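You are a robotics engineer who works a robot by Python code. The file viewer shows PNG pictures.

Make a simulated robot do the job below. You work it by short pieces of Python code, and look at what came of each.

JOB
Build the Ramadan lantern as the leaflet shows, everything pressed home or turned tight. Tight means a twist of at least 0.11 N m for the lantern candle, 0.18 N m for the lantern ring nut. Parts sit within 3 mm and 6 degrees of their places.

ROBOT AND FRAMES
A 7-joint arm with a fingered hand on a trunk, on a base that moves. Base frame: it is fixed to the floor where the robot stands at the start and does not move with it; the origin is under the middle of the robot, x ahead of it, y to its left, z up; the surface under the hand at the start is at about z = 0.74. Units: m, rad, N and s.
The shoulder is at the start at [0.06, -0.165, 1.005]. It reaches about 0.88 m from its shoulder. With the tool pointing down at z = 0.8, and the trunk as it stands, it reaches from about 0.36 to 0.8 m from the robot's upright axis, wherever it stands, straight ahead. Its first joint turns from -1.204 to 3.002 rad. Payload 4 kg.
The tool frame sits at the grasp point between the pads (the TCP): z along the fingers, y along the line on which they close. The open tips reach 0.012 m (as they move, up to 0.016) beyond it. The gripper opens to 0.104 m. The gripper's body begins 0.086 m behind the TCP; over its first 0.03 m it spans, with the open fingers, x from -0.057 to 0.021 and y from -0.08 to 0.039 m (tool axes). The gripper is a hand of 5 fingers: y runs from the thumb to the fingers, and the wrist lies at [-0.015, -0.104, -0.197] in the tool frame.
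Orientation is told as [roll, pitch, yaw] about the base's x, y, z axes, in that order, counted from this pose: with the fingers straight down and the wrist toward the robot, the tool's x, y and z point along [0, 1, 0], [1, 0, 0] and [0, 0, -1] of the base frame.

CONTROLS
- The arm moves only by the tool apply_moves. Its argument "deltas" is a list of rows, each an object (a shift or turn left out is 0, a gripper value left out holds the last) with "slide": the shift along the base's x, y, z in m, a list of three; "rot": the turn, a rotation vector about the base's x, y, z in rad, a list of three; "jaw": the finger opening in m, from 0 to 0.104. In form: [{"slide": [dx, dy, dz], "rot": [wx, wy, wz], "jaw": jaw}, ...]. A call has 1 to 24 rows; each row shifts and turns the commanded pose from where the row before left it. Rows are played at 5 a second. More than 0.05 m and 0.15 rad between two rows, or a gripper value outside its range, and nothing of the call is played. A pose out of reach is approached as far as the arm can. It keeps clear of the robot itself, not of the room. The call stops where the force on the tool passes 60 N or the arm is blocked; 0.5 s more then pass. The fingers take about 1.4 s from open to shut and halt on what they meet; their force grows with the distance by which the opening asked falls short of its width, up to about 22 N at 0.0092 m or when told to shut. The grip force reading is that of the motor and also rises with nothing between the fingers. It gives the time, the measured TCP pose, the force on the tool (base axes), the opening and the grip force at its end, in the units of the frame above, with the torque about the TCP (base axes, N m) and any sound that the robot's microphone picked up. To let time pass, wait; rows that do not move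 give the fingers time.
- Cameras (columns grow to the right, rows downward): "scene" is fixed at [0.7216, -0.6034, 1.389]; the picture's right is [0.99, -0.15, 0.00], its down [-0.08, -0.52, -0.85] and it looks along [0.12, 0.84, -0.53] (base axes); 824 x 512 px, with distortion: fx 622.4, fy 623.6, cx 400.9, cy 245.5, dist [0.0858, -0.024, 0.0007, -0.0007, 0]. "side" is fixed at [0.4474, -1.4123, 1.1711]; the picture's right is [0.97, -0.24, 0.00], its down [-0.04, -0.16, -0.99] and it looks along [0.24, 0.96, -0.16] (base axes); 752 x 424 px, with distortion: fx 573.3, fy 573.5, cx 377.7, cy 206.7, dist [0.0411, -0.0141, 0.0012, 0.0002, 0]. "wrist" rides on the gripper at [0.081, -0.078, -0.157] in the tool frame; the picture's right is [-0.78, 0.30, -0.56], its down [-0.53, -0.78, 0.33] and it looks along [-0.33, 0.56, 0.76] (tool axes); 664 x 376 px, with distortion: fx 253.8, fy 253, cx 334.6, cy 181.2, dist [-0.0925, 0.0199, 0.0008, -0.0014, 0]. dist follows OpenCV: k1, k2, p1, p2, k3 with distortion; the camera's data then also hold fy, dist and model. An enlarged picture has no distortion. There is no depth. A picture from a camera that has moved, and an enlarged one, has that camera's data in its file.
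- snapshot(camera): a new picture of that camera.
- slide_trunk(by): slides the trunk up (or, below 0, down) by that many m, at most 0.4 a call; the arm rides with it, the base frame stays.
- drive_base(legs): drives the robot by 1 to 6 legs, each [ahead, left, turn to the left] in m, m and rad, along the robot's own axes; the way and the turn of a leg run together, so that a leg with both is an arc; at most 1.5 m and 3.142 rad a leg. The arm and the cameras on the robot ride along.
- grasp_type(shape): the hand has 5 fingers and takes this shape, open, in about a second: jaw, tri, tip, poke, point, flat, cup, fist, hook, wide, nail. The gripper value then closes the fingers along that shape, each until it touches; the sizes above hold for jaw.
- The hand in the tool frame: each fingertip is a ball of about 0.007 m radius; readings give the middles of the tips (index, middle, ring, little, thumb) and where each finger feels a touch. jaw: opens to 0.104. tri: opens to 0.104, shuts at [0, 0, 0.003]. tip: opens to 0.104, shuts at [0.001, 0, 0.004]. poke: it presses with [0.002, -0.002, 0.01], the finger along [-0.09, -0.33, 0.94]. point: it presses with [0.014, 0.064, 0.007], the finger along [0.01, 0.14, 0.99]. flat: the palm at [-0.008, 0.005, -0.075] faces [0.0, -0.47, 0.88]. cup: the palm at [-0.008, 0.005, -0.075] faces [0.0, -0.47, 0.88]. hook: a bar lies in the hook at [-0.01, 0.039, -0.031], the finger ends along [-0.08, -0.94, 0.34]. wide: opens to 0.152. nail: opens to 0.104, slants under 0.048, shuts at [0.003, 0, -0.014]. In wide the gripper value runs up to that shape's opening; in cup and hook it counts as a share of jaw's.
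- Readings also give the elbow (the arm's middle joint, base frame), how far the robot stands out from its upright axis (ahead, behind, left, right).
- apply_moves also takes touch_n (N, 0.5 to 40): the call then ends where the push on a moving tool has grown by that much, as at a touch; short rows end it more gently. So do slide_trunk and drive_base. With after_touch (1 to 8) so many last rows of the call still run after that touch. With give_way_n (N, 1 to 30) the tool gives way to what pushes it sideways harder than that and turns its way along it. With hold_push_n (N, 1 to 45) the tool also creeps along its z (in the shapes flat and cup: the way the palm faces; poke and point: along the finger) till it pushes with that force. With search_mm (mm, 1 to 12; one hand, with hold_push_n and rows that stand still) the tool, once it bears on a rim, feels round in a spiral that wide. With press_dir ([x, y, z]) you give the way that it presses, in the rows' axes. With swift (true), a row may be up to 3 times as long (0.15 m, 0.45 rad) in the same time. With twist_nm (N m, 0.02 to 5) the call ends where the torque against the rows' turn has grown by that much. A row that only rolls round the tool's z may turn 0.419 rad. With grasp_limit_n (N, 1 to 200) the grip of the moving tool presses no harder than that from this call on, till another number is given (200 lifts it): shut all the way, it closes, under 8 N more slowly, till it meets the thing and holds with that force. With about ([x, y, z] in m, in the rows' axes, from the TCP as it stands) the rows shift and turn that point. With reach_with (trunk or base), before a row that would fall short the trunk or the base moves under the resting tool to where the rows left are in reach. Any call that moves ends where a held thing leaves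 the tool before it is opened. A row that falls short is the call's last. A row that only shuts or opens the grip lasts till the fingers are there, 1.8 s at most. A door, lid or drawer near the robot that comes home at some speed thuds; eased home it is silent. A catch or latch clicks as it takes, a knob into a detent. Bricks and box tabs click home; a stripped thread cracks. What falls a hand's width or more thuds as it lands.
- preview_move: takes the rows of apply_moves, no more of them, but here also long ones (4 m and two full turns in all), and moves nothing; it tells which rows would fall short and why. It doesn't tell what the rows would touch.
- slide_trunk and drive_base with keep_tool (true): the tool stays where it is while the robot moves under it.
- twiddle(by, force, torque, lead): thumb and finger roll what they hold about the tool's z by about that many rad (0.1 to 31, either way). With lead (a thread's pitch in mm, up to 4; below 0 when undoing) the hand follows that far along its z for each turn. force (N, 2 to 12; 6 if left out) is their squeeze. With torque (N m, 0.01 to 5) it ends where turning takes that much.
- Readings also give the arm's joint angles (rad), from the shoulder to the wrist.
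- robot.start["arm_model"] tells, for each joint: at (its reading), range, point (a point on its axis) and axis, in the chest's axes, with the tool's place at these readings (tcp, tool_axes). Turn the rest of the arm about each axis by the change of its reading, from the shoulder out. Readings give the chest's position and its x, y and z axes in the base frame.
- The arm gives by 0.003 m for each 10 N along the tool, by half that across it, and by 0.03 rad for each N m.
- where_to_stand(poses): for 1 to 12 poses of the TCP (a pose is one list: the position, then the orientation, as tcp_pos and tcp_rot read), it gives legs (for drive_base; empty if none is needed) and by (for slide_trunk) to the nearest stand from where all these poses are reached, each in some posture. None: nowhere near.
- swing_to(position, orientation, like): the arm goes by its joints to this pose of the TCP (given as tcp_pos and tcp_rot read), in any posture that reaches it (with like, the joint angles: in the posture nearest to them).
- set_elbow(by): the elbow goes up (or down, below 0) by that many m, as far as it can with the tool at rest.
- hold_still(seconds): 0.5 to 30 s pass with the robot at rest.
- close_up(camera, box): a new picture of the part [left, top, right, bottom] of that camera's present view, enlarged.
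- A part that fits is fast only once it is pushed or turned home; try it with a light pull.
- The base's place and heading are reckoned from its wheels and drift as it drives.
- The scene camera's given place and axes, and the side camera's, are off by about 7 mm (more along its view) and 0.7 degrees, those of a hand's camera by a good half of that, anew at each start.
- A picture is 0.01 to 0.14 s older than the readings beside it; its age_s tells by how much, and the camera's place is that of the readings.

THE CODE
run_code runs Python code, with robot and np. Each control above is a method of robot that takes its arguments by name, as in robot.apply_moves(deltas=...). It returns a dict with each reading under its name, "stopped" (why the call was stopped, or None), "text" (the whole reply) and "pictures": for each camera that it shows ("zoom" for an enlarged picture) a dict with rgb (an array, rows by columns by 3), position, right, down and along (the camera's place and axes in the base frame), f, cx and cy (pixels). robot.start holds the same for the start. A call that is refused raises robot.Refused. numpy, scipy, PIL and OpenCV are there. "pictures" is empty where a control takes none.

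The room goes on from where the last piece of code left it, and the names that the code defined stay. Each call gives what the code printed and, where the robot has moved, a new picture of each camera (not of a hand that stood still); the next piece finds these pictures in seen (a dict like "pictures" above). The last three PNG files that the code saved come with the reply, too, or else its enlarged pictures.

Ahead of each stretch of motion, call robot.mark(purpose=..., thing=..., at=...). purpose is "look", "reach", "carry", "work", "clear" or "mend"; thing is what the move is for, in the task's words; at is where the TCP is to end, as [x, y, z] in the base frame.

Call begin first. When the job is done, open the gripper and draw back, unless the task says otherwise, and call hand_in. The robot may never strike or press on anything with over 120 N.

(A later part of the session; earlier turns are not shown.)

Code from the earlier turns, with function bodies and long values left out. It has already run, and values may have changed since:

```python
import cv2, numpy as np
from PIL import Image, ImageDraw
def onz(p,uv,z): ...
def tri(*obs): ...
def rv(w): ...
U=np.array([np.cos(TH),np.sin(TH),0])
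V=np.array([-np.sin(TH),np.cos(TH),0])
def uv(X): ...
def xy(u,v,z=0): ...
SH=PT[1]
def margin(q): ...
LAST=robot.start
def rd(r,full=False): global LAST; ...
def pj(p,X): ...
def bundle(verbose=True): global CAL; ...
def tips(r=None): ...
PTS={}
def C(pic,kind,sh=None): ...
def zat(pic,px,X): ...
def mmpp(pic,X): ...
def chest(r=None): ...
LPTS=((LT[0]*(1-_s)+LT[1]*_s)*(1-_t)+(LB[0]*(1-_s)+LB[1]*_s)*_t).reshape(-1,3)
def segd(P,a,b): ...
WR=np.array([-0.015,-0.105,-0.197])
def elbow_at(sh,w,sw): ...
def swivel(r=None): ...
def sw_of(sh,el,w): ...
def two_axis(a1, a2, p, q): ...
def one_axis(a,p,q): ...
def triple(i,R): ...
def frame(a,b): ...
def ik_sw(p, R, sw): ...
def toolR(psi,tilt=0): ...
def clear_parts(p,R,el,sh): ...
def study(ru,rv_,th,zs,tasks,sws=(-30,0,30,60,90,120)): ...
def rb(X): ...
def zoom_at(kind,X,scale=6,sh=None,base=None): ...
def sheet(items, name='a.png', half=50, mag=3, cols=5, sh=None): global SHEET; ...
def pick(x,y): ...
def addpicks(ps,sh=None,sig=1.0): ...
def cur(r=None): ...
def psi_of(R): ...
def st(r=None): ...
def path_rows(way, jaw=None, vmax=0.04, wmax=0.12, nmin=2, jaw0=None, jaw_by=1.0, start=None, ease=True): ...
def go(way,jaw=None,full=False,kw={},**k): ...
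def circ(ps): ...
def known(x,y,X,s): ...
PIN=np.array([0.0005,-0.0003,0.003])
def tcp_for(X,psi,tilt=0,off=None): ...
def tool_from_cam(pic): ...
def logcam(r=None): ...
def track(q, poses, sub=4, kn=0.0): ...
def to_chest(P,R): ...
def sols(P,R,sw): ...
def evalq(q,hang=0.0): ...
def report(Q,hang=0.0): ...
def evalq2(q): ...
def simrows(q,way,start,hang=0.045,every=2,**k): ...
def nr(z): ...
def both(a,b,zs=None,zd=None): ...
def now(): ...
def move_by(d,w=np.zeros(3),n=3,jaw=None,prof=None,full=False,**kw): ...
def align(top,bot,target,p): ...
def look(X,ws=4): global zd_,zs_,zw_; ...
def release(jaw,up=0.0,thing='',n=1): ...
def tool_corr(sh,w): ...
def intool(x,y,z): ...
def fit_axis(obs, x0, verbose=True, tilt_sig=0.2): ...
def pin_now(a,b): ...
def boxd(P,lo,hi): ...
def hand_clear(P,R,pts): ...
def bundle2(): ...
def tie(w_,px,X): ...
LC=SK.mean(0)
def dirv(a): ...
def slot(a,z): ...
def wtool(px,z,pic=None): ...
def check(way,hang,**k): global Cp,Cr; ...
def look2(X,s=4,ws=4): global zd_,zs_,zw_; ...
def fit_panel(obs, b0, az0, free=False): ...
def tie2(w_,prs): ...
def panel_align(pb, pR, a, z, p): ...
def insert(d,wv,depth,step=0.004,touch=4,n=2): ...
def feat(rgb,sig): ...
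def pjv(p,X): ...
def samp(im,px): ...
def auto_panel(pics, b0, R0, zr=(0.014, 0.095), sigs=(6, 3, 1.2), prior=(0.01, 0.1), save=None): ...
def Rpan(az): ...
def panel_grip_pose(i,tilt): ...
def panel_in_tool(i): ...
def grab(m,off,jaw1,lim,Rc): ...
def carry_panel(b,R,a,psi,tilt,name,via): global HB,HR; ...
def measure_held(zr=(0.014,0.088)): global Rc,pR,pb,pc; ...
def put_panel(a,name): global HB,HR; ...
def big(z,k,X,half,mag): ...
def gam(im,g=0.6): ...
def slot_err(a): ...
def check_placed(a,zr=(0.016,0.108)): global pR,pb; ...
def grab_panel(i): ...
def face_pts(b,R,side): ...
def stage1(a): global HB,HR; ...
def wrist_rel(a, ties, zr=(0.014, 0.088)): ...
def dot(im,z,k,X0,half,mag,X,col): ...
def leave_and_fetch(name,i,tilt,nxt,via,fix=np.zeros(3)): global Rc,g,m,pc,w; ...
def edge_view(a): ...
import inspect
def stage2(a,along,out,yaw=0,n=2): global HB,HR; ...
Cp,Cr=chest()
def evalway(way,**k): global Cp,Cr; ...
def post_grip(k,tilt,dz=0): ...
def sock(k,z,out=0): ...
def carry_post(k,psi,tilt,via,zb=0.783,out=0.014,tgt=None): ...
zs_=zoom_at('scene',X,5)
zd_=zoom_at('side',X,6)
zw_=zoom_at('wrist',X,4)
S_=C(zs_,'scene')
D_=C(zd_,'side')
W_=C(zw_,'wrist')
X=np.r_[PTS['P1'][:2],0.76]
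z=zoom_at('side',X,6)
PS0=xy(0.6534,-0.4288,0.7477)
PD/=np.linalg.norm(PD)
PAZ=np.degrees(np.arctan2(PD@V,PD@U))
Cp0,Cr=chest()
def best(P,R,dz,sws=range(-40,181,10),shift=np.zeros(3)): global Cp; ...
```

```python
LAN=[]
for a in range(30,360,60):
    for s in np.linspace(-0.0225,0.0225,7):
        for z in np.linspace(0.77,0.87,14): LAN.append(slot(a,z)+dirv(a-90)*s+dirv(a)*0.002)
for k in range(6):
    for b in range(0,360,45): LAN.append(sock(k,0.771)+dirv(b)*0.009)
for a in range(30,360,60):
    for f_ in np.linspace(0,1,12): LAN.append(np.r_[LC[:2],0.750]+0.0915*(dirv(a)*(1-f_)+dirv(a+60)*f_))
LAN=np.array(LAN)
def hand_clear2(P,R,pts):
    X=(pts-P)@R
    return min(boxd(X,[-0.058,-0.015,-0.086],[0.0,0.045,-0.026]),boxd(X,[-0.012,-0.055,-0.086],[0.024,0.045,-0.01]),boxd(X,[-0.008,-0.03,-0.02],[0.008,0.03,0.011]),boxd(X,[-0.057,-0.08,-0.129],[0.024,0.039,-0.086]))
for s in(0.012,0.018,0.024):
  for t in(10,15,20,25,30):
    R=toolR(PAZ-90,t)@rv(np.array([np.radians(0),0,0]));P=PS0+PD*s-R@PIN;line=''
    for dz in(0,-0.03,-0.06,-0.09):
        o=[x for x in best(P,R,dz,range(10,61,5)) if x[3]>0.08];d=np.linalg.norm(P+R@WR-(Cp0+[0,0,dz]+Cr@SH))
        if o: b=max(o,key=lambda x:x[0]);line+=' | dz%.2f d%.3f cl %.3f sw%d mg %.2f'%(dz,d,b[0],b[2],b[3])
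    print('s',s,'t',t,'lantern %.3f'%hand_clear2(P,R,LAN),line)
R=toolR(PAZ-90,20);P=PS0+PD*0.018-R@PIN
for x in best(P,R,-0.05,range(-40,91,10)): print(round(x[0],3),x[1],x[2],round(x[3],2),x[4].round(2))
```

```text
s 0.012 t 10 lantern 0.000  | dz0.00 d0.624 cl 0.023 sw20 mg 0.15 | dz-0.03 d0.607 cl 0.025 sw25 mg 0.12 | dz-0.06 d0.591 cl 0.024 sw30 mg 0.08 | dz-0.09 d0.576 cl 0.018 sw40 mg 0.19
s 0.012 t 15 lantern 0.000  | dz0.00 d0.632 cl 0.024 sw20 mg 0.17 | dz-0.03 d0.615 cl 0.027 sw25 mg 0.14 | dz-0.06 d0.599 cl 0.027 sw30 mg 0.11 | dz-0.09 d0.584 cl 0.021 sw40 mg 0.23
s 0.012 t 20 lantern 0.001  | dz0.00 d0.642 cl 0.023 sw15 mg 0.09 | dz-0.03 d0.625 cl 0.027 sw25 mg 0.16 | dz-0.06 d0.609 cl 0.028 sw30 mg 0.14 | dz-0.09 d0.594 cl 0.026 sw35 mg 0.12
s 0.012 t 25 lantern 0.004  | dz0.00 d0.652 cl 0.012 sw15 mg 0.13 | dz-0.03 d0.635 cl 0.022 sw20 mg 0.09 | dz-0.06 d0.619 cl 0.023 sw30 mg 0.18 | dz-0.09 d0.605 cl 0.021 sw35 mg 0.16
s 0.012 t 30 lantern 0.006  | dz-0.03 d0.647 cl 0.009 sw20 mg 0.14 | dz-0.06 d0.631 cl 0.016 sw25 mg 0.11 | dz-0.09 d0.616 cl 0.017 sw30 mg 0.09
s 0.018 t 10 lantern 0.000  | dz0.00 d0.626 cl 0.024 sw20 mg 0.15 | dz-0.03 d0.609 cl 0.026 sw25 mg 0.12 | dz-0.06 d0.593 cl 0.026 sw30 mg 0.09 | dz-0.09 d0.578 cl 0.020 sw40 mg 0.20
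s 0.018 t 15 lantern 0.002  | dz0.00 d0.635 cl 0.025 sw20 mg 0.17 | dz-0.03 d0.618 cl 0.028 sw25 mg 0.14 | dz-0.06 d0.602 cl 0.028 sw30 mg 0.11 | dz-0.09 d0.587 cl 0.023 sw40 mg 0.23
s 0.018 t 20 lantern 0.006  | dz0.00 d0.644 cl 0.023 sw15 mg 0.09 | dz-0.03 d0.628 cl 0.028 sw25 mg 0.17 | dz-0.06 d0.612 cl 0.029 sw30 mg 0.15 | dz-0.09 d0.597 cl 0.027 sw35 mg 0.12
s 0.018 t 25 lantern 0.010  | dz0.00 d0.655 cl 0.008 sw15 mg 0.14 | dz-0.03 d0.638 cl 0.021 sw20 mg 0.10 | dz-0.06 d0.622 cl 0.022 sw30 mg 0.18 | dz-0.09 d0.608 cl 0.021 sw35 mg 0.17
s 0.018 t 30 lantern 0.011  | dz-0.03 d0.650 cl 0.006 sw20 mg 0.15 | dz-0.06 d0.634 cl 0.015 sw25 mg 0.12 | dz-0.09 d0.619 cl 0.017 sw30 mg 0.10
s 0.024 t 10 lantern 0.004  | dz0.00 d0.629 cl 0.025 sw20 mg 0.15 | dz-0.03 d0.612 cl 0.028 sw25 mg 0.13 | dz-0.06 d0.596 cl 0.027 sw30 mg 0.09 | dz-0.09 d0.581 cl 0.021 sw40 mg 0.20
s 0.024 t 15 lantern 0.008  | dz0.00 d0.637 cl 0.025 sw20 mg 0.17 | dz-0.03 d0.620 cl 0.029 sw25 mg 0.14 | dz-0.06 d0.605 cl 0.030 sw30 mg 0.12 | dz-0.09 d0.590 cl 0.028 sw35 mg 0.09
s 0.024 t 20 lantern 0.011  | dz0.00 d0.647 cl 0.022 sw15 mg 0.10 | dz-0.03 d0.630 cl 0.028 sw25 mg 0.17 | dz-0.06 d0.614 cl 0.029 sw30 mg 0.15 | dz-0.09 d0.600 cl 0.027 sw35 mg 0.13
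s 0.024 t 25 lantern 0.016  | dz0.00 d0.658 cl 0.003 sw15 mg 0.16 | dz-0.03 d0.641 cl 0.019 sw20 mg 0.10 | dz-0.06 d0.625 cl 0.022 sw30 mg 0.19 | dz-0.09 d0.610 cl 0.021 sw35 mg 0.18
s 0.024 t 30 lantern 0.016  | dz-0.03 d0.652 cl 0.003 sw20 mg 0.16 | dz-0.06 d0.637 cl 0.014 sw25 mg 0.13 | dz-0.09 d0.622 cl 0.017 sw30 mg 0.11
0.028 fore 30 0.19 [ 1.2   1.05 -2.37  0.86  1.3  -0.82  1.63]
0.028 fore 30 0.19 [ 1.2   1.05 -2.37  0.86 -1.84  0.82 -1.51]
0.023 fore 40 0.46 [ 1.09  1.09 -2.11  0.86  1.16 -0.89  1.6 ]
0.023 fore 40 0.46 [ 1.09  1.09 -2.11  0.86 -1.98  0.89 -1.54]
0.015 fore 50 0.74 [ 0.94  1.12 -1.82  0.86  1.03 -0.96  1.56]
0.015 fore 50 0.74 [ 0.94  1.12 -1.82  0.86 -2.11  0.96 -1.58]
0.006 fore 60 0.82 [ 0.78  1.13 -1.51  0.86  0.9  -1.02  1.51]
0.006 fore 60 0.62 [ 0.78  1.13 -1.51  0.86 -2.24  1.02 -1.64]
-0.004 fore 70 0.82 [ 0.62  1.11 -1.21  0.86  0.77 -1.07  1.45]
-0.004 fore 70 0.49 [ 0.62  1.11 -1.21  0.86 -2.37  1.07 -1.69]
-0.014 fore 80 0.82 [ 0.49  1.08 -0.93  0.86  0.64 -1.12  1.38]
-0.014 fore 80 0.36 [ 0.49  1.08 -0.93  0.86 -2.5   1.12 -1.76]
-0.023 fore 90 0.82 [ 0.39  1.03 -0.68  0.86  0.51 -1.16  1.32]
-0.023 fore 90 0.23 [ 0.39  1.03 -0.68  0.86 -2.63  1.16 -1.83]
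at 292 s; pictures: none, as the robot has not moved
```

```python
def scan(X,psi,tilt,dz=0,sws=range(20,101,10)):
    R=toolR(psi,tilt);P=X-R@PIN;o=[x for x in best(P,R,dz,sws) if x[3]>0.05 and x[4][5]<0.3];d=np.linalg.norm(P+R@WR-(Cp0+[0,0,dz]+Cr@SH))
    hc=hand_clear(P,R,LPTS)
    return 'd%.3f hand %.3f '%(d,hc)+' '.join('%d:%.0f(%.1f)'%(x[2],x[0]*1e3,x[3]) for x in o)
for k,psis,tilts in[(1,(-125,-135),(10,20,30)),(2,(-225,-235),(-20,-10,0)),(5,(-62,-72),(10,20,30)),(0,(-170,),(0,)),(3,(-170,),(0,)),(4,(-125,),(0,10))]:
    for psi in psis:
        for tilt in tilts:
            for dz in((0,0.08) if k==1 else (0,)):
                print('K%d'%k,psi,tilt,dz,scan(sock(k,0.864),psi,tilt,dz))
```

```text
K1 -125 10 0 d0.491 hand 0.011 20:5(0.4) 30:5(0.1) 30:5(0.7) 40:5(0.9) 50:5(0.3) 70:5(0.1) 80:5(0.2) 90:5(0.4) 100:5(0.5)
K1 -125 10 0.08 d0.536 hand 0.011 30:5(0.3) 40:5(1.0) 50:5(0.8) 60:5(0.6) 70:5(0.6) 80:5(0.6) 90:5(0.6) 100:5(0.6)
K1 -125 20 0 d0.503 hand 0.023 20:7(0.2) 30:7(0.3) 40:7(0.4) 50:7(0.1) 60:7(0.2) 70:7(0.3) 80:7(0.4) 90:7(0.5) 100:7(0.6)
K1 -125 20 0.08 d0.548 hand 0.023 30:7(0.2) 40:7(0.8) 50:7(1.0) 60:7(1.0) 70:7(0.8) 80:7(0.8) 90:7(0.8) 100:7(0.8)
K1 -125 30 0 d0.520 hand 0.034 50:9(0.7) 60:9(0.7) 70:9(0.6) 80:9(0.6) 90:9(0.5) 100:9(0.5)
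K1 -125 30 0.08 d0.566 hand 0.034 30:9(0.2) 40:9(0.7) 50:9(0.9) 60:9(0.8) 70:9(0.8) 80:9(0.7) 90:9(0.7) 100:9(0.6)
K1 -135 10 0 d0.500 hand 0.014 20:10(0.3) 30:10(0.5) 40:10(0.9) 50:10(0.3) 70:10(0.2) 80:10(0.3) 90:10(0.4) 100:10(0.5)
K1 -135 10 0.08 d0.544 hand 0.014 30:10(0.2) 40:10(0.9) 50:10(1.0) 60:10(0.8) 70:10(0.7) 80:10(0.7) 90:10(0.7) 100:10(0.7)
K1 -135 20 0 d0.518 hand 0.029 20:18(0.1) 30:18(0.1) 40:18(0.1) 50:18(0.7) 60:18(0.6) 70:18(0.5) 80:18(0.6) 90:18(0.6) 100:18(0.5)
K1 -135 20 0.08 d0.561 hand 0.029 30:18(0.2) 40:18(0.7) 50:18(1.0) 60:18(0.9) 70:18(0.8) 80:18(0.8) 90:18(0.7) 100:18(0.7)
K1 -135 30 0 d0.539 hand 0.043 50:28(0.6) 60:28(0.7) 70:28(0.6) 80:28(0.5) 90:28(0.4) 100:28(0.4)
K1 -135 30 0.08 d0.583 hand 0.043 30:28(0.3) 40:28(0.6) 50:28(0.8) 60:28(0.8) 70:28(0.7) 80:28(0.6) 90:28(0.6) 100:28(0.6)
K2 -225 -20 0 d0.577 hand 0.019 90:48(0.1) 100:40(0.2)
K2 -225 -10 0 d0.598 hand 0.025 40:66(0.2) 50:66(0.2) 60:66(0.2) 70:66(0.2) 80:66(0.2) 90:66(0.3) 100:58(0.3)
K2 -225 0 0 d0.624 hand 0.033 30:80(0.2) 40:80(0.4) 50:80(0.4) 60:80(0.4) 70:80(0.4) 80:80(0.4) 90:79(0.3) 100:71(0.2)
K2 -235 -20 0 d0.597 hand 0.025 100:49(0.1)
K2 -235 -10 0 d0.616 hand 0.028 30:75(0.1) 40:75(0.1) 50:75(0.1) 60:75(0.1) 70:75(0.1) 80:75(0.2) 90:73(0.2) 100:65(0.2)
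K2 -235 0 0 d0.640 hand 0.035 20:88(0.1) 30:88(0.4) 40:88(0.4) 50:88(0.4) 60:88(0.4) 70:88(0.4) 80:88(0.3) 90:81(0.3) 100:73(0.2)
K5 -62 10 0 d0.600 hand 0.119 40:53(1.0) 50:53(0.3) 50:53(0.6) 60:53(0.5) 70:53(0.5) 80:53(0.6) 90:53(0.7) 100:53(0.7)
K5 -62 20 0 d0.578 hand 0.110 40:43(0.9) 40:43(0.3) 50:43(0.4) 50:43(0.2) 60:43(0.4) 70:43(0.4) 80:43(0.5) 90:43(0.6) 100:43(0.7)
K5 -62 30 0 d0.561 hand 0.104 40:29(1.0) 50:29(0.4) 60:29(0.4) 70:29(0.4) 80:29(0.5) 90:29(0.6) 100:28(0.6)
K5 -72 10 0 d0.589 hand 0.120 40:64(0.6) 40:64(0.3) 50:64(0.5) 60:64(0.5) 70:64(0.5) 80:64(0.6) 90:59(0.6) 100:53(0.7)
K5 -72 20 0 d0.572 hand 0.114 40:50(0.3) 40:50(0.3) 50:50(0.5) 50:50(0.5) 60:50(0.5) 70:50(0.5) 80:50(0.5) 90:50(0.6) 100:44(0.7)
K5 -72 30 0 d0.559 hand 0.111 40:33(0.2) 50:33(0.8) 60:33(0.6) 70:33(0.6) 80:33(0.6) 90:33(0.6) 100:30(0.7)
K0 -170 0 0 d0.562 hand 0.077 50:69(0.4) 60:69(0.7) 70:69(0.7) 80:69(0.6) 90:65(0.5) 100:57(0.5)
K3 -170 0 0 d0.597 hand 0.086 40:77(0.6) 50:77(1.0) 60:77(0.8) 70:77(0.7) 80:72(0.7) 90:65(0.7) 100:58(0.7)
K4 -125 0 0 d0.601 hand 0.118 40:75(0.9) 50:75(0.8) 60:75(0.7) 70:75(0.6) 80:70(0.7) 90:64(0.7) 100:57(0.8)
K4 -125 10 0 d0.607 hand 0.129 40:91(0.6) 50:91(0.9) 60:90(0.9) 70:84(0.9) 80:78(0.9) 90:70(0.9) 100:63(0.9)
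at 292 s; pictures: none, as the robot has not moved
```

```python
for zt in(0.748,0.738):
 for s in(0.052,0.062):
  for t in(0,6):
    R=toolR(PAZ-90,t);P=PS0+PD*s;P[2]=zt;line=''
    for dz in(0,-0.02,-0.04,-0.06):
        o=[x for x in best(P,R,dz,range(10,61,5)) if x[3]>0.08];d=np.linalg.norm(P+R@WR-(Cp0+[0,0,dz]+Cr@SH))
        if o:
            b=max(o,key=lambda x:x[0]);c40=[x[0] for x in o if x[2]==40][0];line+=' | dz%.2f d%.3f cl %.3f sw%d mg %.2f (40: %.3f)'%(dz,d,b[0],b[2],b[3],c40)
    print(zt,'s',s,'t',t,'lan %.3f'%hand_clear2(P,R,LAN),line)
# the leaflet's corner, measured again
z1=zoom_at('scene',xy(0.791,-0.254,1.003));z2=zoom_at('side',xy(0.791,-0.254,1.003))
Image.fromarray(z1['rgb']).save('a.png');Image.fromarray(z2['rgb']).save('b.png');print(pj(C(z1,'scene'),xy(0.791,-0.254,1.003)),pj(C(z2,'side'),xy(0.791,-0.254,1.003)),len(LPTS))
print(uv(LPTS[np.argmax(LPTS@U+LPTS[:,2]*10)]))
```

```text
0.748 s 0.052 t 0 lan 0.020  | dz0.00 d0.627 cl 0.022 sw20 mg 0.16 (40: 0.015) | dz-0.02 d0.616 cl 0.024 sw25 mg 0.19 (40: 0.017) | dz-0.04 d0.605 cl 0.025 sw25 mg 0.08 (40: 0.018) | dz-0.06 d0.594 cl 0.024 sw30 mg 0.10 (40: 0.018)
0.748 s 0.052 t 6 lan 0.024  | dz0.00 d0.635 cl 0.026 sw20 mg 0.17 (40: 0.019) | dz-0.02 d0.624 cl 0.028 sw25 mg 0.19 (40: 0.022) | dz-0.04 d0.613 cl 0.030 sw25 mg 0.09 (40: 0.023) | dz-0.06 d0.603 cl 0.029 sw30 mg 0.11 (40: 0.024)
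0.748 s 0.062 t 0 lan 0.025  | dz0.00 d0.631 cl 0.024 sw20 mg 0.17 (40: 0.017) | dz-0.02 d0.620 cl 0.026 sw25 mg 0.19 (40: 0.019) | dz-0.04 d0.609 cl 0.027 sw25 mg 0.09 (40: 0.021) | dz-0.06 d0.598 cl 0.026 sw30 mg 0.11 (40: 0.021)
0.748 s 0.062 t 6 lan 0.032  | dz0.00 d0.640 cl 0.026 sw20 mg 0.17 (40: 0.020) | dz-0.02 d0.628 cl 0.029 sw25 mg 0.19 (40: 0.023) | dz-0.04 d0.618 cl 0.032 sw25 mg 0.10 (40: 0.025) | dz-0.06 d0.607 cl 0.031 sw30 mg 0.12 (40: 0.026)
0.738 s 0.052 t 0 lan 0.014  | dz0.00 d0.633 cl 0.016 sw15 mg 0.10 (40: 0.008) | dz-0.02 d0.621 cl 0.018 sw20 mg 0.12 (40: 0.010) | dz-0.04 d0.610 cl 0.019 sw25 mg 0.14 (40: 0.011) | dz-0.06 d0.599 cl 0.018 sw30 mg 0.16 (40: 0.012)
0.738 s 0.052 t 6 lan 0.020  | dz0.00 d0.641 cl 0.017 sw15 mg 0.11 (40: 0.011) | dz-0.02 d0.630 cl 0.022 sw20 mg 0.12 (40: 0.014) | dz-0.04 d0.619 cl 0.023 sw25 mg 0.14 (40: 0.016) | dz-0.06 d0.608 cl 0.023 sw30 mg 0.16 (40: 0.017)
0.738 s 0.062 t 0 lan 0.016  | dz0.00 d0.637 cl 0.017 sw15 mg 0.10 (40: 0.009) | dz-0.02 d0.625 cl 0.020 sw20 mg 0.12 (40: 0.012) | dz-0.04 d0.614 cl 0.021 sw25 mg 0.14 (40: 0.014) | dz-0.06 d0.604 cl 0.020 sw30 mg 0.16 (40: 0.015)
0.738 s 0.062 t 6 lan 0.022  | dz0.00 d0.645 cl 0.017 sw15 mg 0.11 (40: 0.011) | dz-0.02 d0.634 cl 0.022 sw20 mg 0.12 (40: 0.015) | dz-0.04 d0.623 cl 0.024 sw25 mg 0.14 (40: 0.017) | dz-0.06 d0.612 cl 0.024 sw30 mg 0.17 (40: 0.018)
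[417.4252 257.9635] [376.1123 214.5781] 704
[ 0.7935 -0.2528  1.0027]
at 292 s; pictures: a.png, b.png
```

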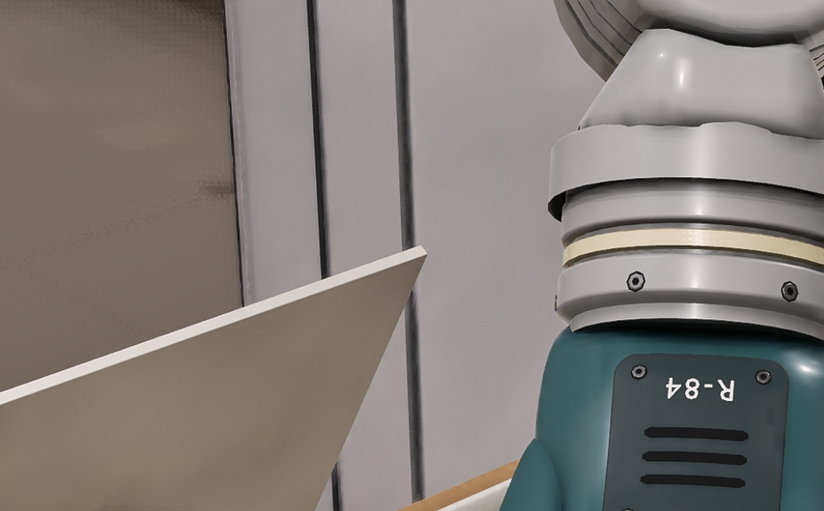

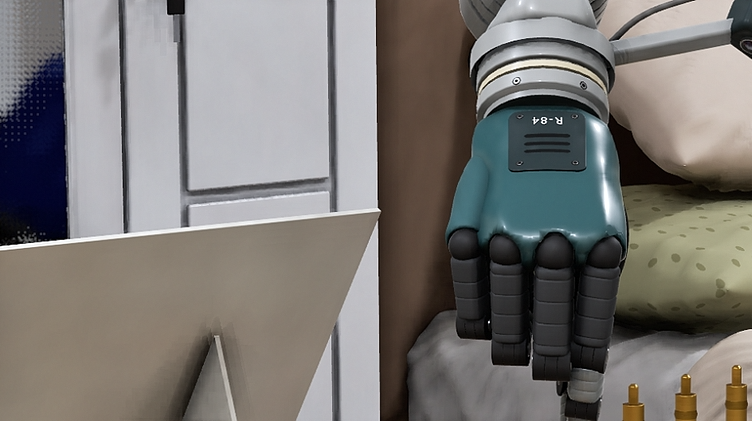

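```python
p,R=cur();wp=p+R@WR;el=np.array(LAST['elbow']);dv=(el-wp)/np.linalg.norm(el-wp)
outs=[]
for kind,sc in(('scene',2.5),('side',4)):
    z=zoom_at(kind,wp+dv*0.12,sc);c=C(z,kind);im=z['rgb'].copy()
    n=np.cross(dv,wp-c['position']);n/=np.linalg.norm(n)
    for s in np.arange(0,0.3,0.02):
        for r_ in(-0.037,0,0.037):
            q=pj(c,wp+dv*s+n*r_);cv2.circle(im,(int(q[0]),int(q[1])),2,(255,0,255) if round(s*100)%10==0 else (0,255,255),-1)
    outs.append(im)
Image.fromarray(outs[0]).save('a.png');Image.fromarray(outs[1]).save('b.png')
```

```text
at 292 s; pictures: a.png, b.png
```

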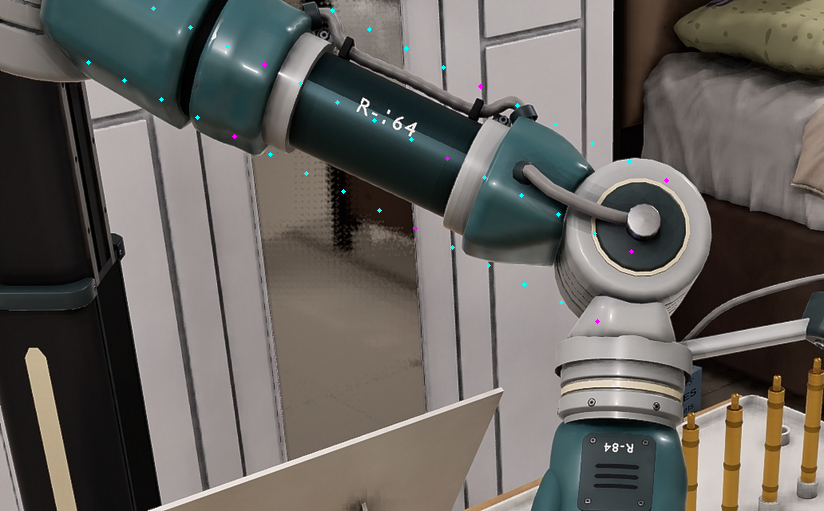

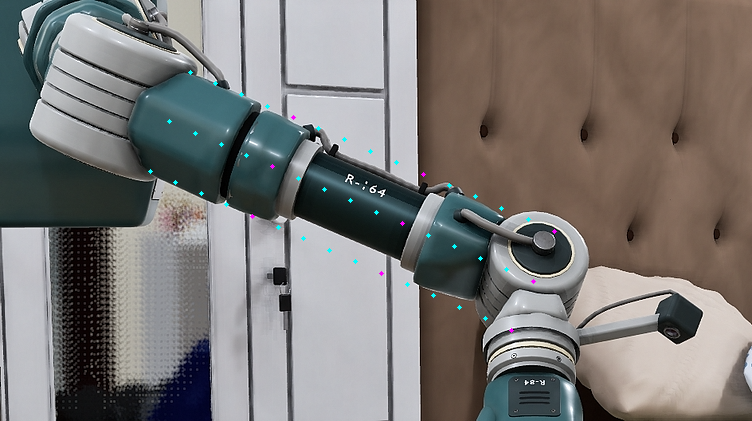

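```python
PM=PS0+PD*0.054
robot.mark(purpose='mend',thing='post',at=np.r_[PM[:2],0.742].tolist())
r=rd(robot.grasp_type(shape='nail'));print(r['fingertips'])
way=[(np.r_[(PM+PD*0.012)[:2],0.87],PAZ-90-4,2),(np.r_[(PM+PD*0.004)[:2],0.805],PAZ-90,3)]
c,Q=check(way,0.01,vmax=0.03,wmax=0.1);report(Q)
assert c>0.03
r=go(way,jaw=0.026,vmax=0.03,wmax=0.1);w=logcam();pc,Rc=tool_from_cam(w);print(r['fingertips']);look2(PM+[0,0,0.03],4,3)
```

```text
t 292.7 uvz [ 0.6953 -0.4612  0.9282] rpy [-0.004, 0.001, -1.845] F [-1.4, -0.2, 0.3] T [0.01, 0.0, 0.0] gap 0.0941 0.1 stop: None
[[-0.0007, 0.0552, 0.0033], [-0.0079, -0.0048, -0.0494], [-0.0257, -0.0074, -0.0561], [-0.0364, -0.0077, -0.065], [0.0006, -0.0548, 0.0026]]
rows 6 min clear 0.037 at row 5 min margin 0.82 err 0.0000 max dq 0.07 end sw 77 [ 0.41  1.16 -0.89  0.98  0.68 -0.91  1.59]
[ 0.699 -0.464  0.916] low 0.916 psi -137 lean  1 sw  78 el [ 0.61 -0.13  1.24] wrist 0.114 [ 0.44  1.37 -0.82  1.25  0.8  -1.18  1.72]
[ 0.705 -0.467  0.89 ] low 0.890 psi -133 lean  2 sw  79 el [ 0.62 -0.13  1.23] wrist 0.099 [ 0.44  1.31 -0.84  1.19  0.76 -1.11  1.66]
[ 0.706 -0.468  0.863] low 0.863 psi -130 lean  2 sw  78 el [ 0.63 -0.13  1.21] fore 0.081 [ 0.43  1.26 -0.86  1.13  0.73 -1.05  1.63]
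[ 0.705 -0.467  0.835] low 0.835 psi -128 lean  3 sw  78 el [ 0.64 -0.13  1.19] fore 0.060 [ 0.42  1.21 -0.88  1.06  0.7  -0.98  1.6 ]
[ 0.702 -0.465  0.814] low 0.814 psi -127 lean  3 sw  77 el [ 0.65 -0.13  1.18] fore 0.044 [ 0.41  1.17 -0.89  1.    0.69 -0.93  1.59]
[ 0.7   -0.463  0.805] low 0.805 psi -127 lean  3 sw  77 el [ 0.65 -0.13  1.18] fore 0.037 [ 0.41  1.16 -0.89  0.98  0.68 -0.91  1.59]
t 294.9 uvz [ 0.7005 -0.4624  0.8036] rpy [-0.049, -0.001, -1.608] F [0.0, 0.6, 0.0] T [-0.05, 0.02, 0.02] gap 0.0325 1.6 stop: None
   psi -126.3 sw 77 q [ 0.382  1.171 -0.866  1.004  0.67  -0.913  1.604] elbow [ 0.646  -0.1281  1.1796] chest z 1.3122 leaflet fore 0.036
   miss mm [ 0.5  0.9 -1.4]
[[0.0016, 0.0225, -0.014], [-0.0087, -0.0039, -0.0485], [-0.0251, -0.0072, -0.0556], [-0.036, -0.0086, -0.0614], [0.0014, -0.0243, -0.0153]]
at 295 s; pictures: scene, wrist, side, a.png, b.png, c.png
```

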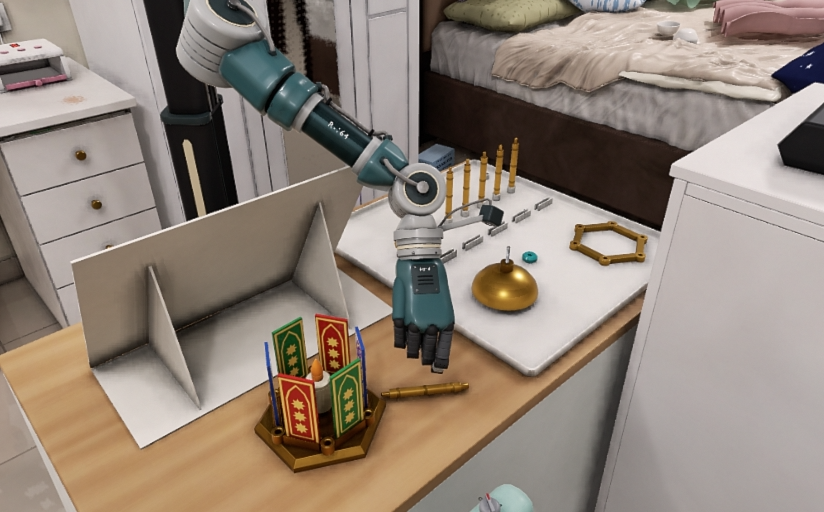

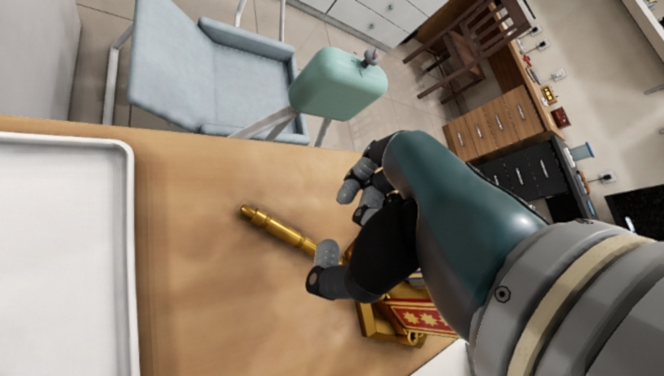

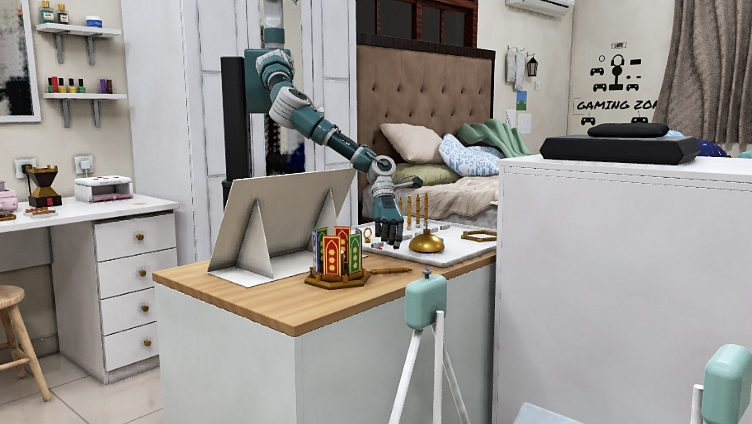

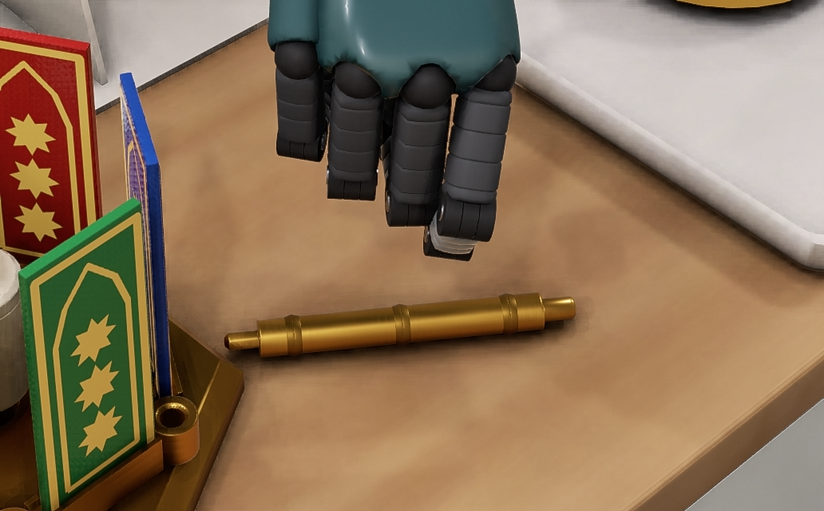

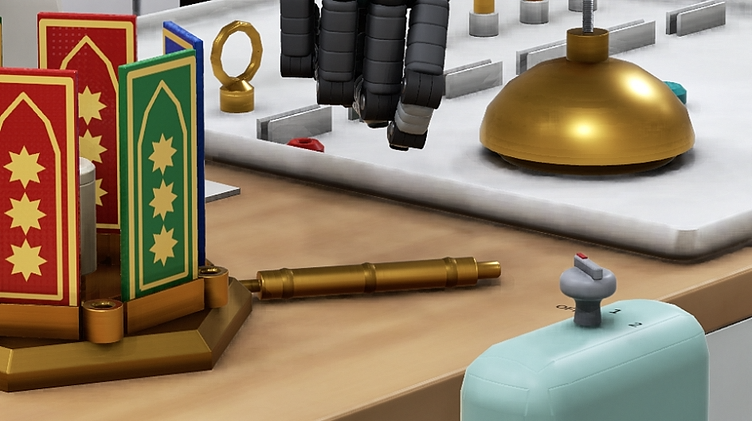

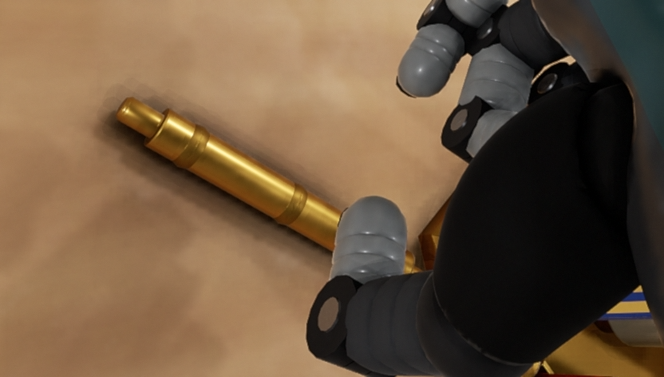

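```python
Cp0,Cr=chest();Cp=Cp0;p,R=cur()
W_=C(zw_,'wrist')
for px,s in[((292,205),0.0505),((193,146),None),((128,111),0.1123)]:
    X=onz(W_,px,0.7477);print(uv(X),'along %.4f across %.4f'%((X-PS0)@PD,(X-PS0)@np.cross([0,0,1],PD)),Rc.T@(X-pc))
tg=PM-R@np.array([0.002,-0.0005,-0.013]);print(uv(tg))
for sw in(50,40,35,30,25,20):
    ss=[q for q in sols(p,R,sw) if q[5]<0]
    if not ss: continue
    q=ss[0];poses=[(p+(tg-p)*a,R) for a in np.linspace(0.1,1,10)]
    Q=track(q,[to_chest(*x) for x in poses]);e0=evalq(q);e=evalq(Q[-1])
    print(sw,'elbow z %.3f'%e0[2][2],'mg %.2f'%margin(q),'-> sw %.0f'%e[5],e[3],'%.3f'%e[4],'mg %.2f'%margin(Q[-1]),'lan %.3f'%hand_clear2(e[0],e[1],LAN))
```

```text
[ 0.695  -0.4581  0.7477] along 0.0509 across 0.0012 [-0.0054 -0.0022  0.0567]
[ 0.7256 -0.4811  0.7477] along 0.0892 across 0.0009 [ 0.0328 -0.0019  0.0547]
[ 0.744  -0.4938  0.7477] along 0.1115 across 0.0017 [ 0.0551 -0.0026  0.0536]
[ 0.6944 -0.4598  0.7348]
50 elbow z 1.226 mg 0.74 -> sw 42 fore 0.006 mg 0.62 lan 0.014
40 elbow z 1.241 mg 0.40 -> sw 30 fore 0.011 mg 0.43 lan 0.014
35 elbow z 1.247 mg 0.26 -> sw 24 fore 0.013 mg 0.30 lan 0.014
30 elbow z 1.253 mg 0.12 -> sw 19 fore 0.014 mg 0.19 lan 0.014
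at 295 s; pictures: none, as the robot has not moved
```

```python
r=rd(robot.set_elbow(by=0.07));st();print(r['fingertips'])
Cp0,Cr=chest();Cp=Cp0
PM=PS0+PD*0.0535+np.cross([0,0,1],PD)*0.0005
tg=PM-toolR(PAZ-90,4)@np.array([0.002,-0.0008,-0.013])+[0,0,0.007]
way=[(tg,PAZ-90,4)]
c,Q=check(way,0.0,vmax=0.015,wmax=0.1);report(Q)
assert c>0.012
r=go(way,vmax=0.015,wmax=0.1);w=logcam();pc,Rc=tool_from_cam(w);print(r['fingertips'],r.get('touch'));look2(PM+[0,0,0.01],6,4)
zl=zoom_at('side',xy(0.76,-0.254,1.003),6);Image.fromarray(zl['rgb']).save('b.png')
```

```text
t 297.1 uvz [ 0.6999 -0.464   0.8064] rpy [-0.049, 0.001, -1.606] F [-0.4, -0.4, -0.2] T [0.04, 0.01, 0.01] gap 0.0263 0.1 stop: None
   psi -126.2 sw 38 q [ 1.22   1.168 -2.267  0.993  1.066 -0.646  1.906] elbow [ 0.6948 -0.1719  1.2474] chest z 1.3115 leaflet fore 0.061
[[0.002, 0.0208, -0.0132], [-0.0084, -0.0046, -0.0472], [-0.0252, -0.0065, -0.0558], [-0.0358, -0.0087, -0.0615], [0.0022, -0.0207, -0.0149]]
rows 6 min clear 0.019 at row 5 min margin 0.30 err 0.0000 max dq 0.07 end sw 27 [ 0.98  0.98 -2.24  0.7   1.26 -0.52  1.84]
[ 0.699 -0.464  0.799] low 0.799 psi -126 lean  3 sw  36 el [ 0.7  -0.18  1.24] fore 0.058 [ 1.19  1.15 -2.27  0.96  1.09 -0.63  1.9 ]
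[ 0.698 -0.462  0.786] low 0.786 psi -126 lean  3 sw  33 el [ 0.71 -0.18  1.23] fore 0.049 [ 1.15  1.11 -2.27  0.91  1.12 -0.6   1.9 ]
[ 0.697 -0.461  0.772] low 0.772 psi -126 lean  3 sw  31 el [ 0.72 -0.18  1.22] fore 0.040 [ 1.1   1.07 -2.26  0.85  1.16 -0.58  1.89]
[ 0.695 -0.46   0.758] low 0.758 psi -126 lean  4 sw  29 el [ 0.72 -0.18  1.2 ] fore 0.031 [ 1.04  1.03 -2.25  0.78  1.2  -0.55  1.87]
[ 0.694 -0.46   0.747] low 0.747 psi -127 lean  4 sw  27 el [ 0.73 -0.17  1.19] fore 0.023 [ 1.    1.   -2.24  0.72  1.24 -0.53  1.85]
[ 0.694 -0.459  0.742] low 0.742 psi -127 lean  4 sw  27 el [ 0.73 -0.17  1.19] fore 0.019 [ 0.98  0.98 -2.24  0.7   1.26 -0.52  1.84]
t 298.8 uvz [ 0.6929 -0.4585  0.7391] rpy [-0.072, 0.004, -1.609] F [0.3, -0.2, -0.4] T [0.0, 0.01, -0.02] gap 0.0263 0.1 stop: None
   psi -126.4 sw 32 q [ 0.937  1.012 -2.11   0.717  1.176 -0.559  1.826] elbow [ 0.725  -0.1657  1.1891] chest z 1.3105 leaflet fore 0.017
   miss mm [-1.   0.7 -2.8]
[[0.002, 0.0208, -0.0132], [-0.0084, -0.0046, -0.0472], [-0.0252, -0.0065, -0.0558], [-0.0358, -0.0087, -0.0615], [0.0022, -0.0207, -0.0149]] None
at 299 s; pictures: scene, wrist, side, a.png, c.png, b.png
```

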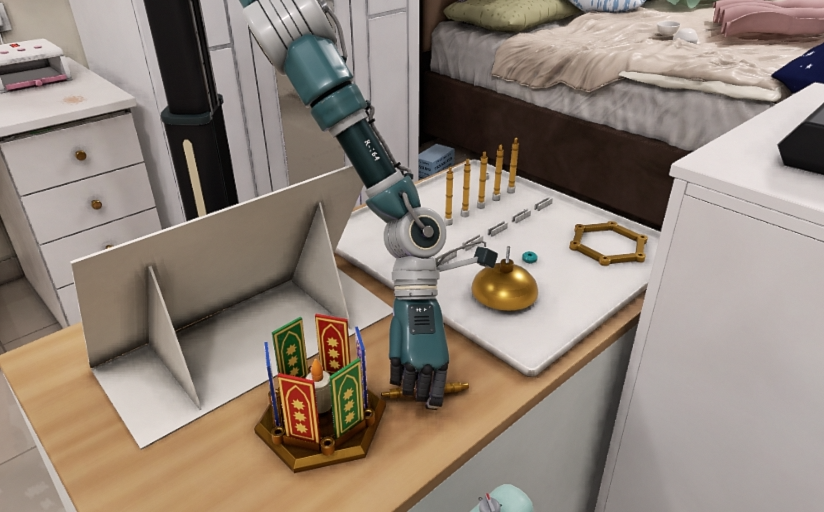

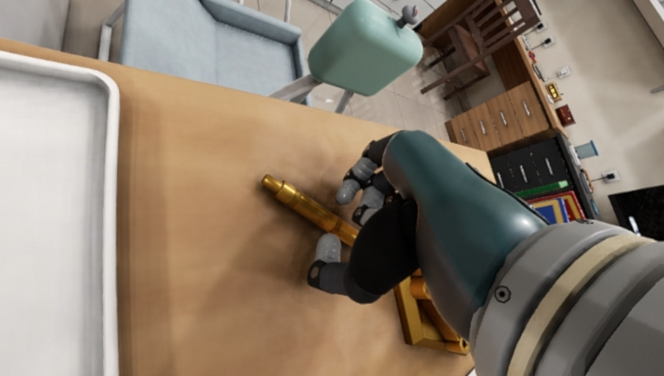

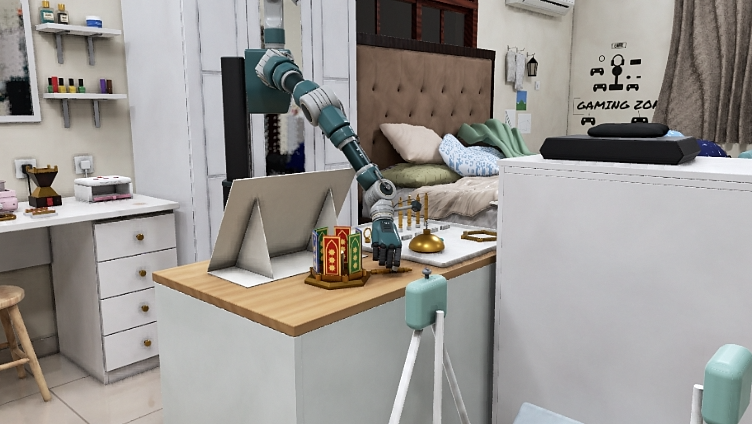

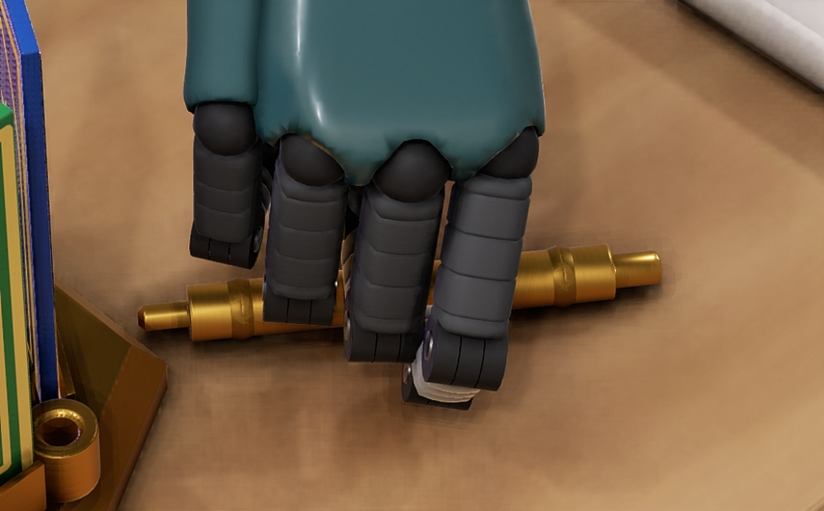

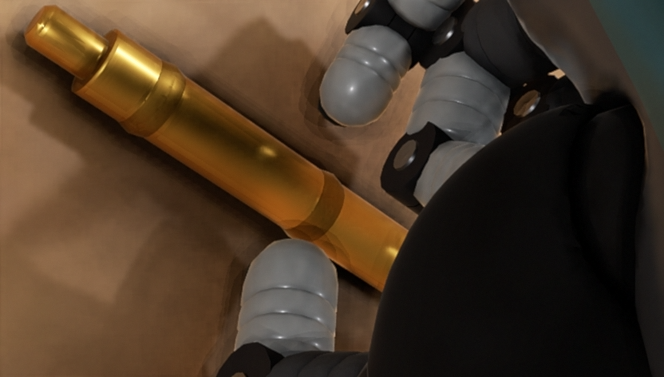

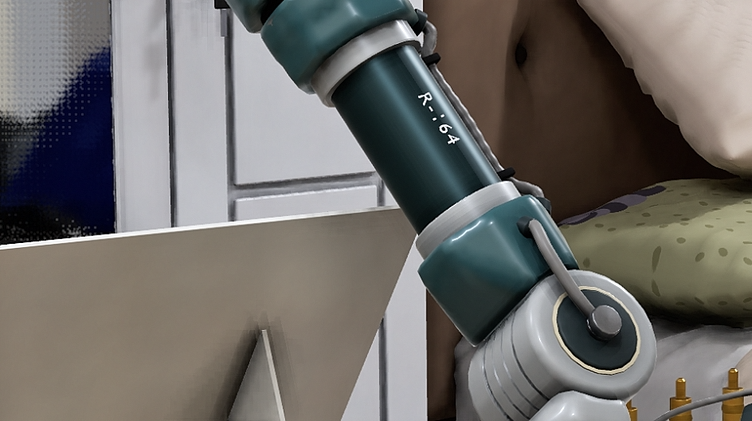

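```python
print(wtool((307,205),0.7477),wtool((150,96),0.7477))
r=rd(robot.apply_moves(deltas=[{}]*5,hold_push_n=3));print(r['fingertips'],r.get('touch'));st()
r=rd(robot.apply_moves(deltas=[{'jaw':0.0},{}],hold_push_n=3,grasp_limit_n=5));print(r['fingertips'],r.get('touch'));st()
w=logcam();pc,Rc=tool_from_cam(w);look2(PM+[0,0,0.01],6,4)
```

```text
[ 0.0005 -0.0024 -0.0078] [ 0.0377 -0.0018 -0.0106]
t 300.0 uvz [ 0.6937 -0.4581  0.7337] rpy [-0.077, 0.004, -1.608] F [0.6, 0.3, -0.3] T [0.0, -0.02, -0.02] gap 0.0263 0.1 stop: None
[[0.002, 0.0208, -0.0132], [-0.0084, -0.0046, -0.0472], [-0.0252, -0.0065, -0.0558], [-0.0358, -0.0087, -0.0615], [0.0022, -0.0207, -0.0149]] None
   psi -126.3 sw 30 q [ 0.915  0.993 -2.103  0.684  1.196 -0.546  1.81 ] elbow [ 0.7309 -0.1642  1.1828] chest z 1.3105 leaflet fore 0.013
t 302.1 uvz [ 0.6941 -0.4596  0.7342] rpy [-0.073, 0.002, -1.612] F [0.4, 1.1, 3.6] T [0.02, -0.02, 0.02] gap 0.008 4.6 stop: None
[[0.0044, 0.0096, -0.0135], [-0.0086, -0.0032, -0.0562], [-0.0256, -0.0078, -0.063], [-0.0355, -0.0072, -0.0676], [0.0033, -0.0134, -0.015]] [[0.0044, 0.0064, -0.0133], None, None, None, [0.0033, -0.0081, -0.0142]]
   psi -126.6 sw 32 q [ 0.904  0.984 -2.098  0.663  1.208 -0.543  1.799] elbow [ 0.7319 -0.1633  1.1771] chest z 1.3099 leaflet fore 0.012
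at 302 s; pictures: scene, wrist, side, a.png, b.png, c.png
```

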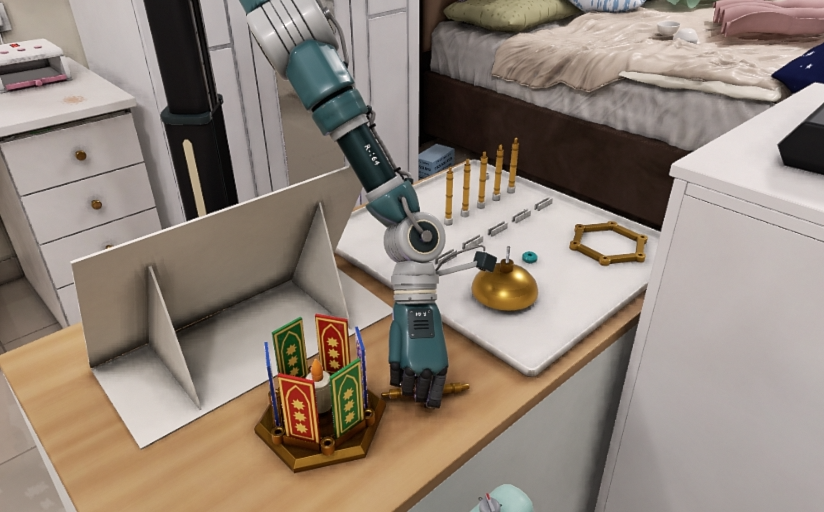

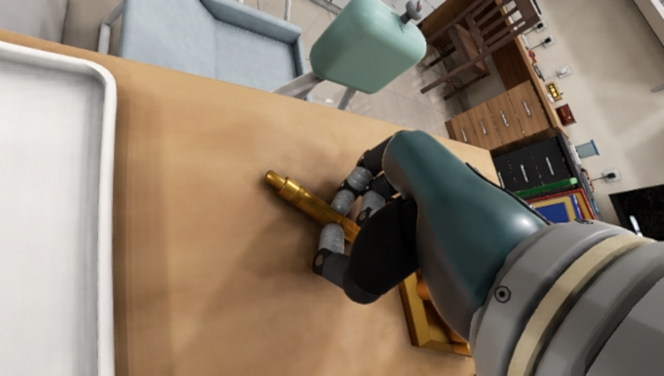

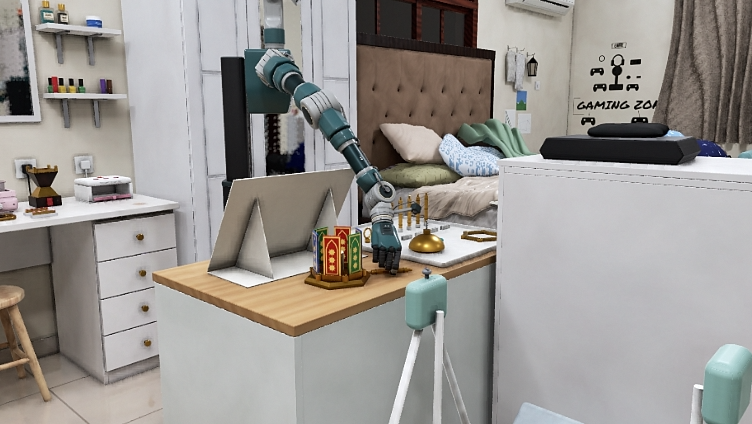

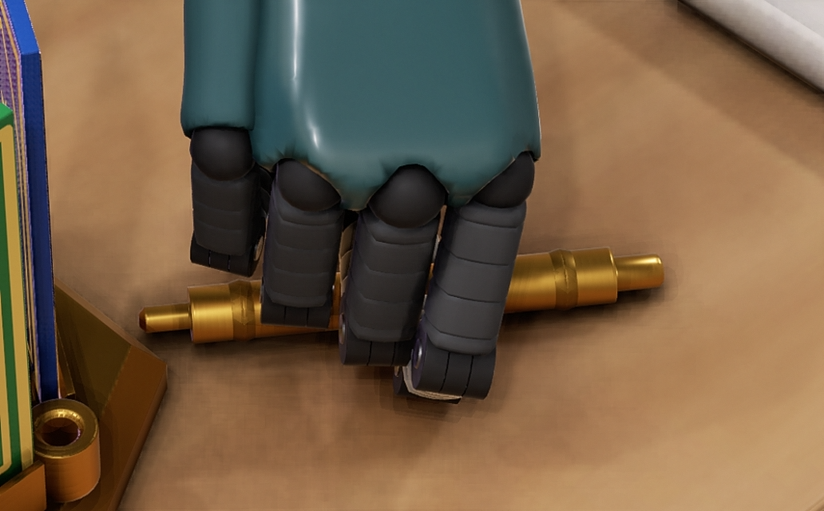

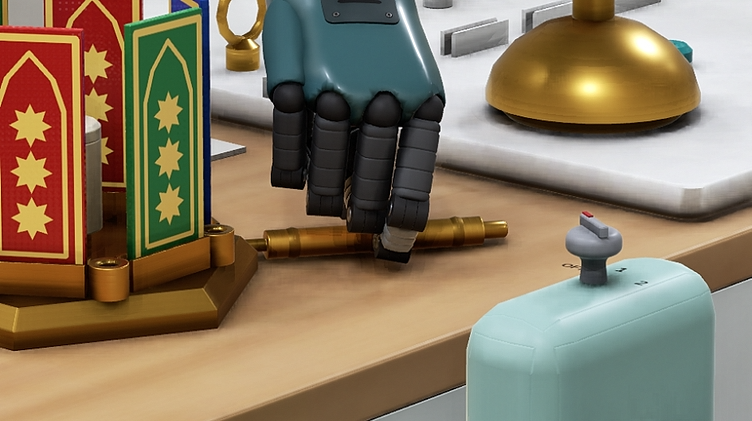

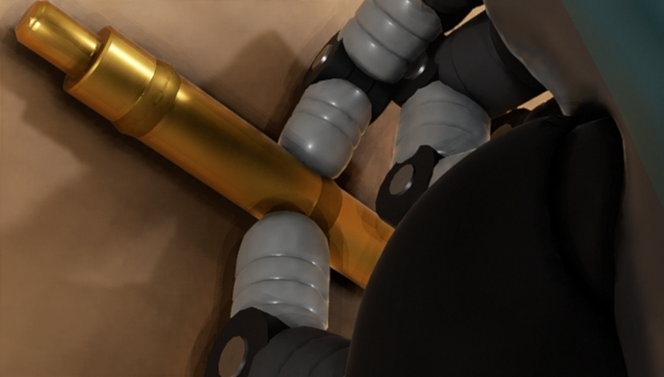

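```python
rows=[{'slide':(np.array([0,0,0.007])+PD*a).tolist()} for a in(0.0005,0.002,0.003)]
r=rd(robot.apply_moves(deltas=rows));print(r['fingertips'][0],r['fingertips'][4],r.get('touch'))
z1=zoom_at('side',PM+[0,0,0.02],6)
r=rd(robot.hold_still(seconds=2));print(r['fingertips'][0],r['fingertips'][4],r.get('touch'))
w=robot.snapshot(camera='wrist')['pictures']['wrist'];pc,Rc=tool_from_cam(w);look2(PM+[0,0,0.02],6,4);Image.fromarray(np.vstack([z1['rgb'],zd_['rgb']])).save('b.png')
```

```text
t 303.9 uvz [ 0.6989 -0.4591  0.7541] rpy [-0.073, 0.002, -1.61] F [-0.1, -0.6, -0.6] T [-0.02, -0.01, 0.01] gap 0.0075 5.2 stop: None
[0.0029, 0.0102, -0.0141] [0.0033, -0.0134, -0.015] [[0.0029, 0.0052, -0.0134], None, None, None, [0.004, -0.0084, -0.0134]]
t 305.9 uvz [ 0.699  -0.4591  0.7541] rpy [-0.073, 0.002, -1.61] F [0.6, -0.3, -0.8] T [0.01, 0.02, 0.01] gap 0.0075 5.0 stop: None
[0.0029, 0.0102, -0.0141] [0.0033, -0.0134, -0.015] [[0.0025, 0.0055, -0.0131], None, None, None, [0.0035, -0.0083, -0.0131]]
at 306 s; pictures: scene, wrist, side, a.png, c.png, b.png
```

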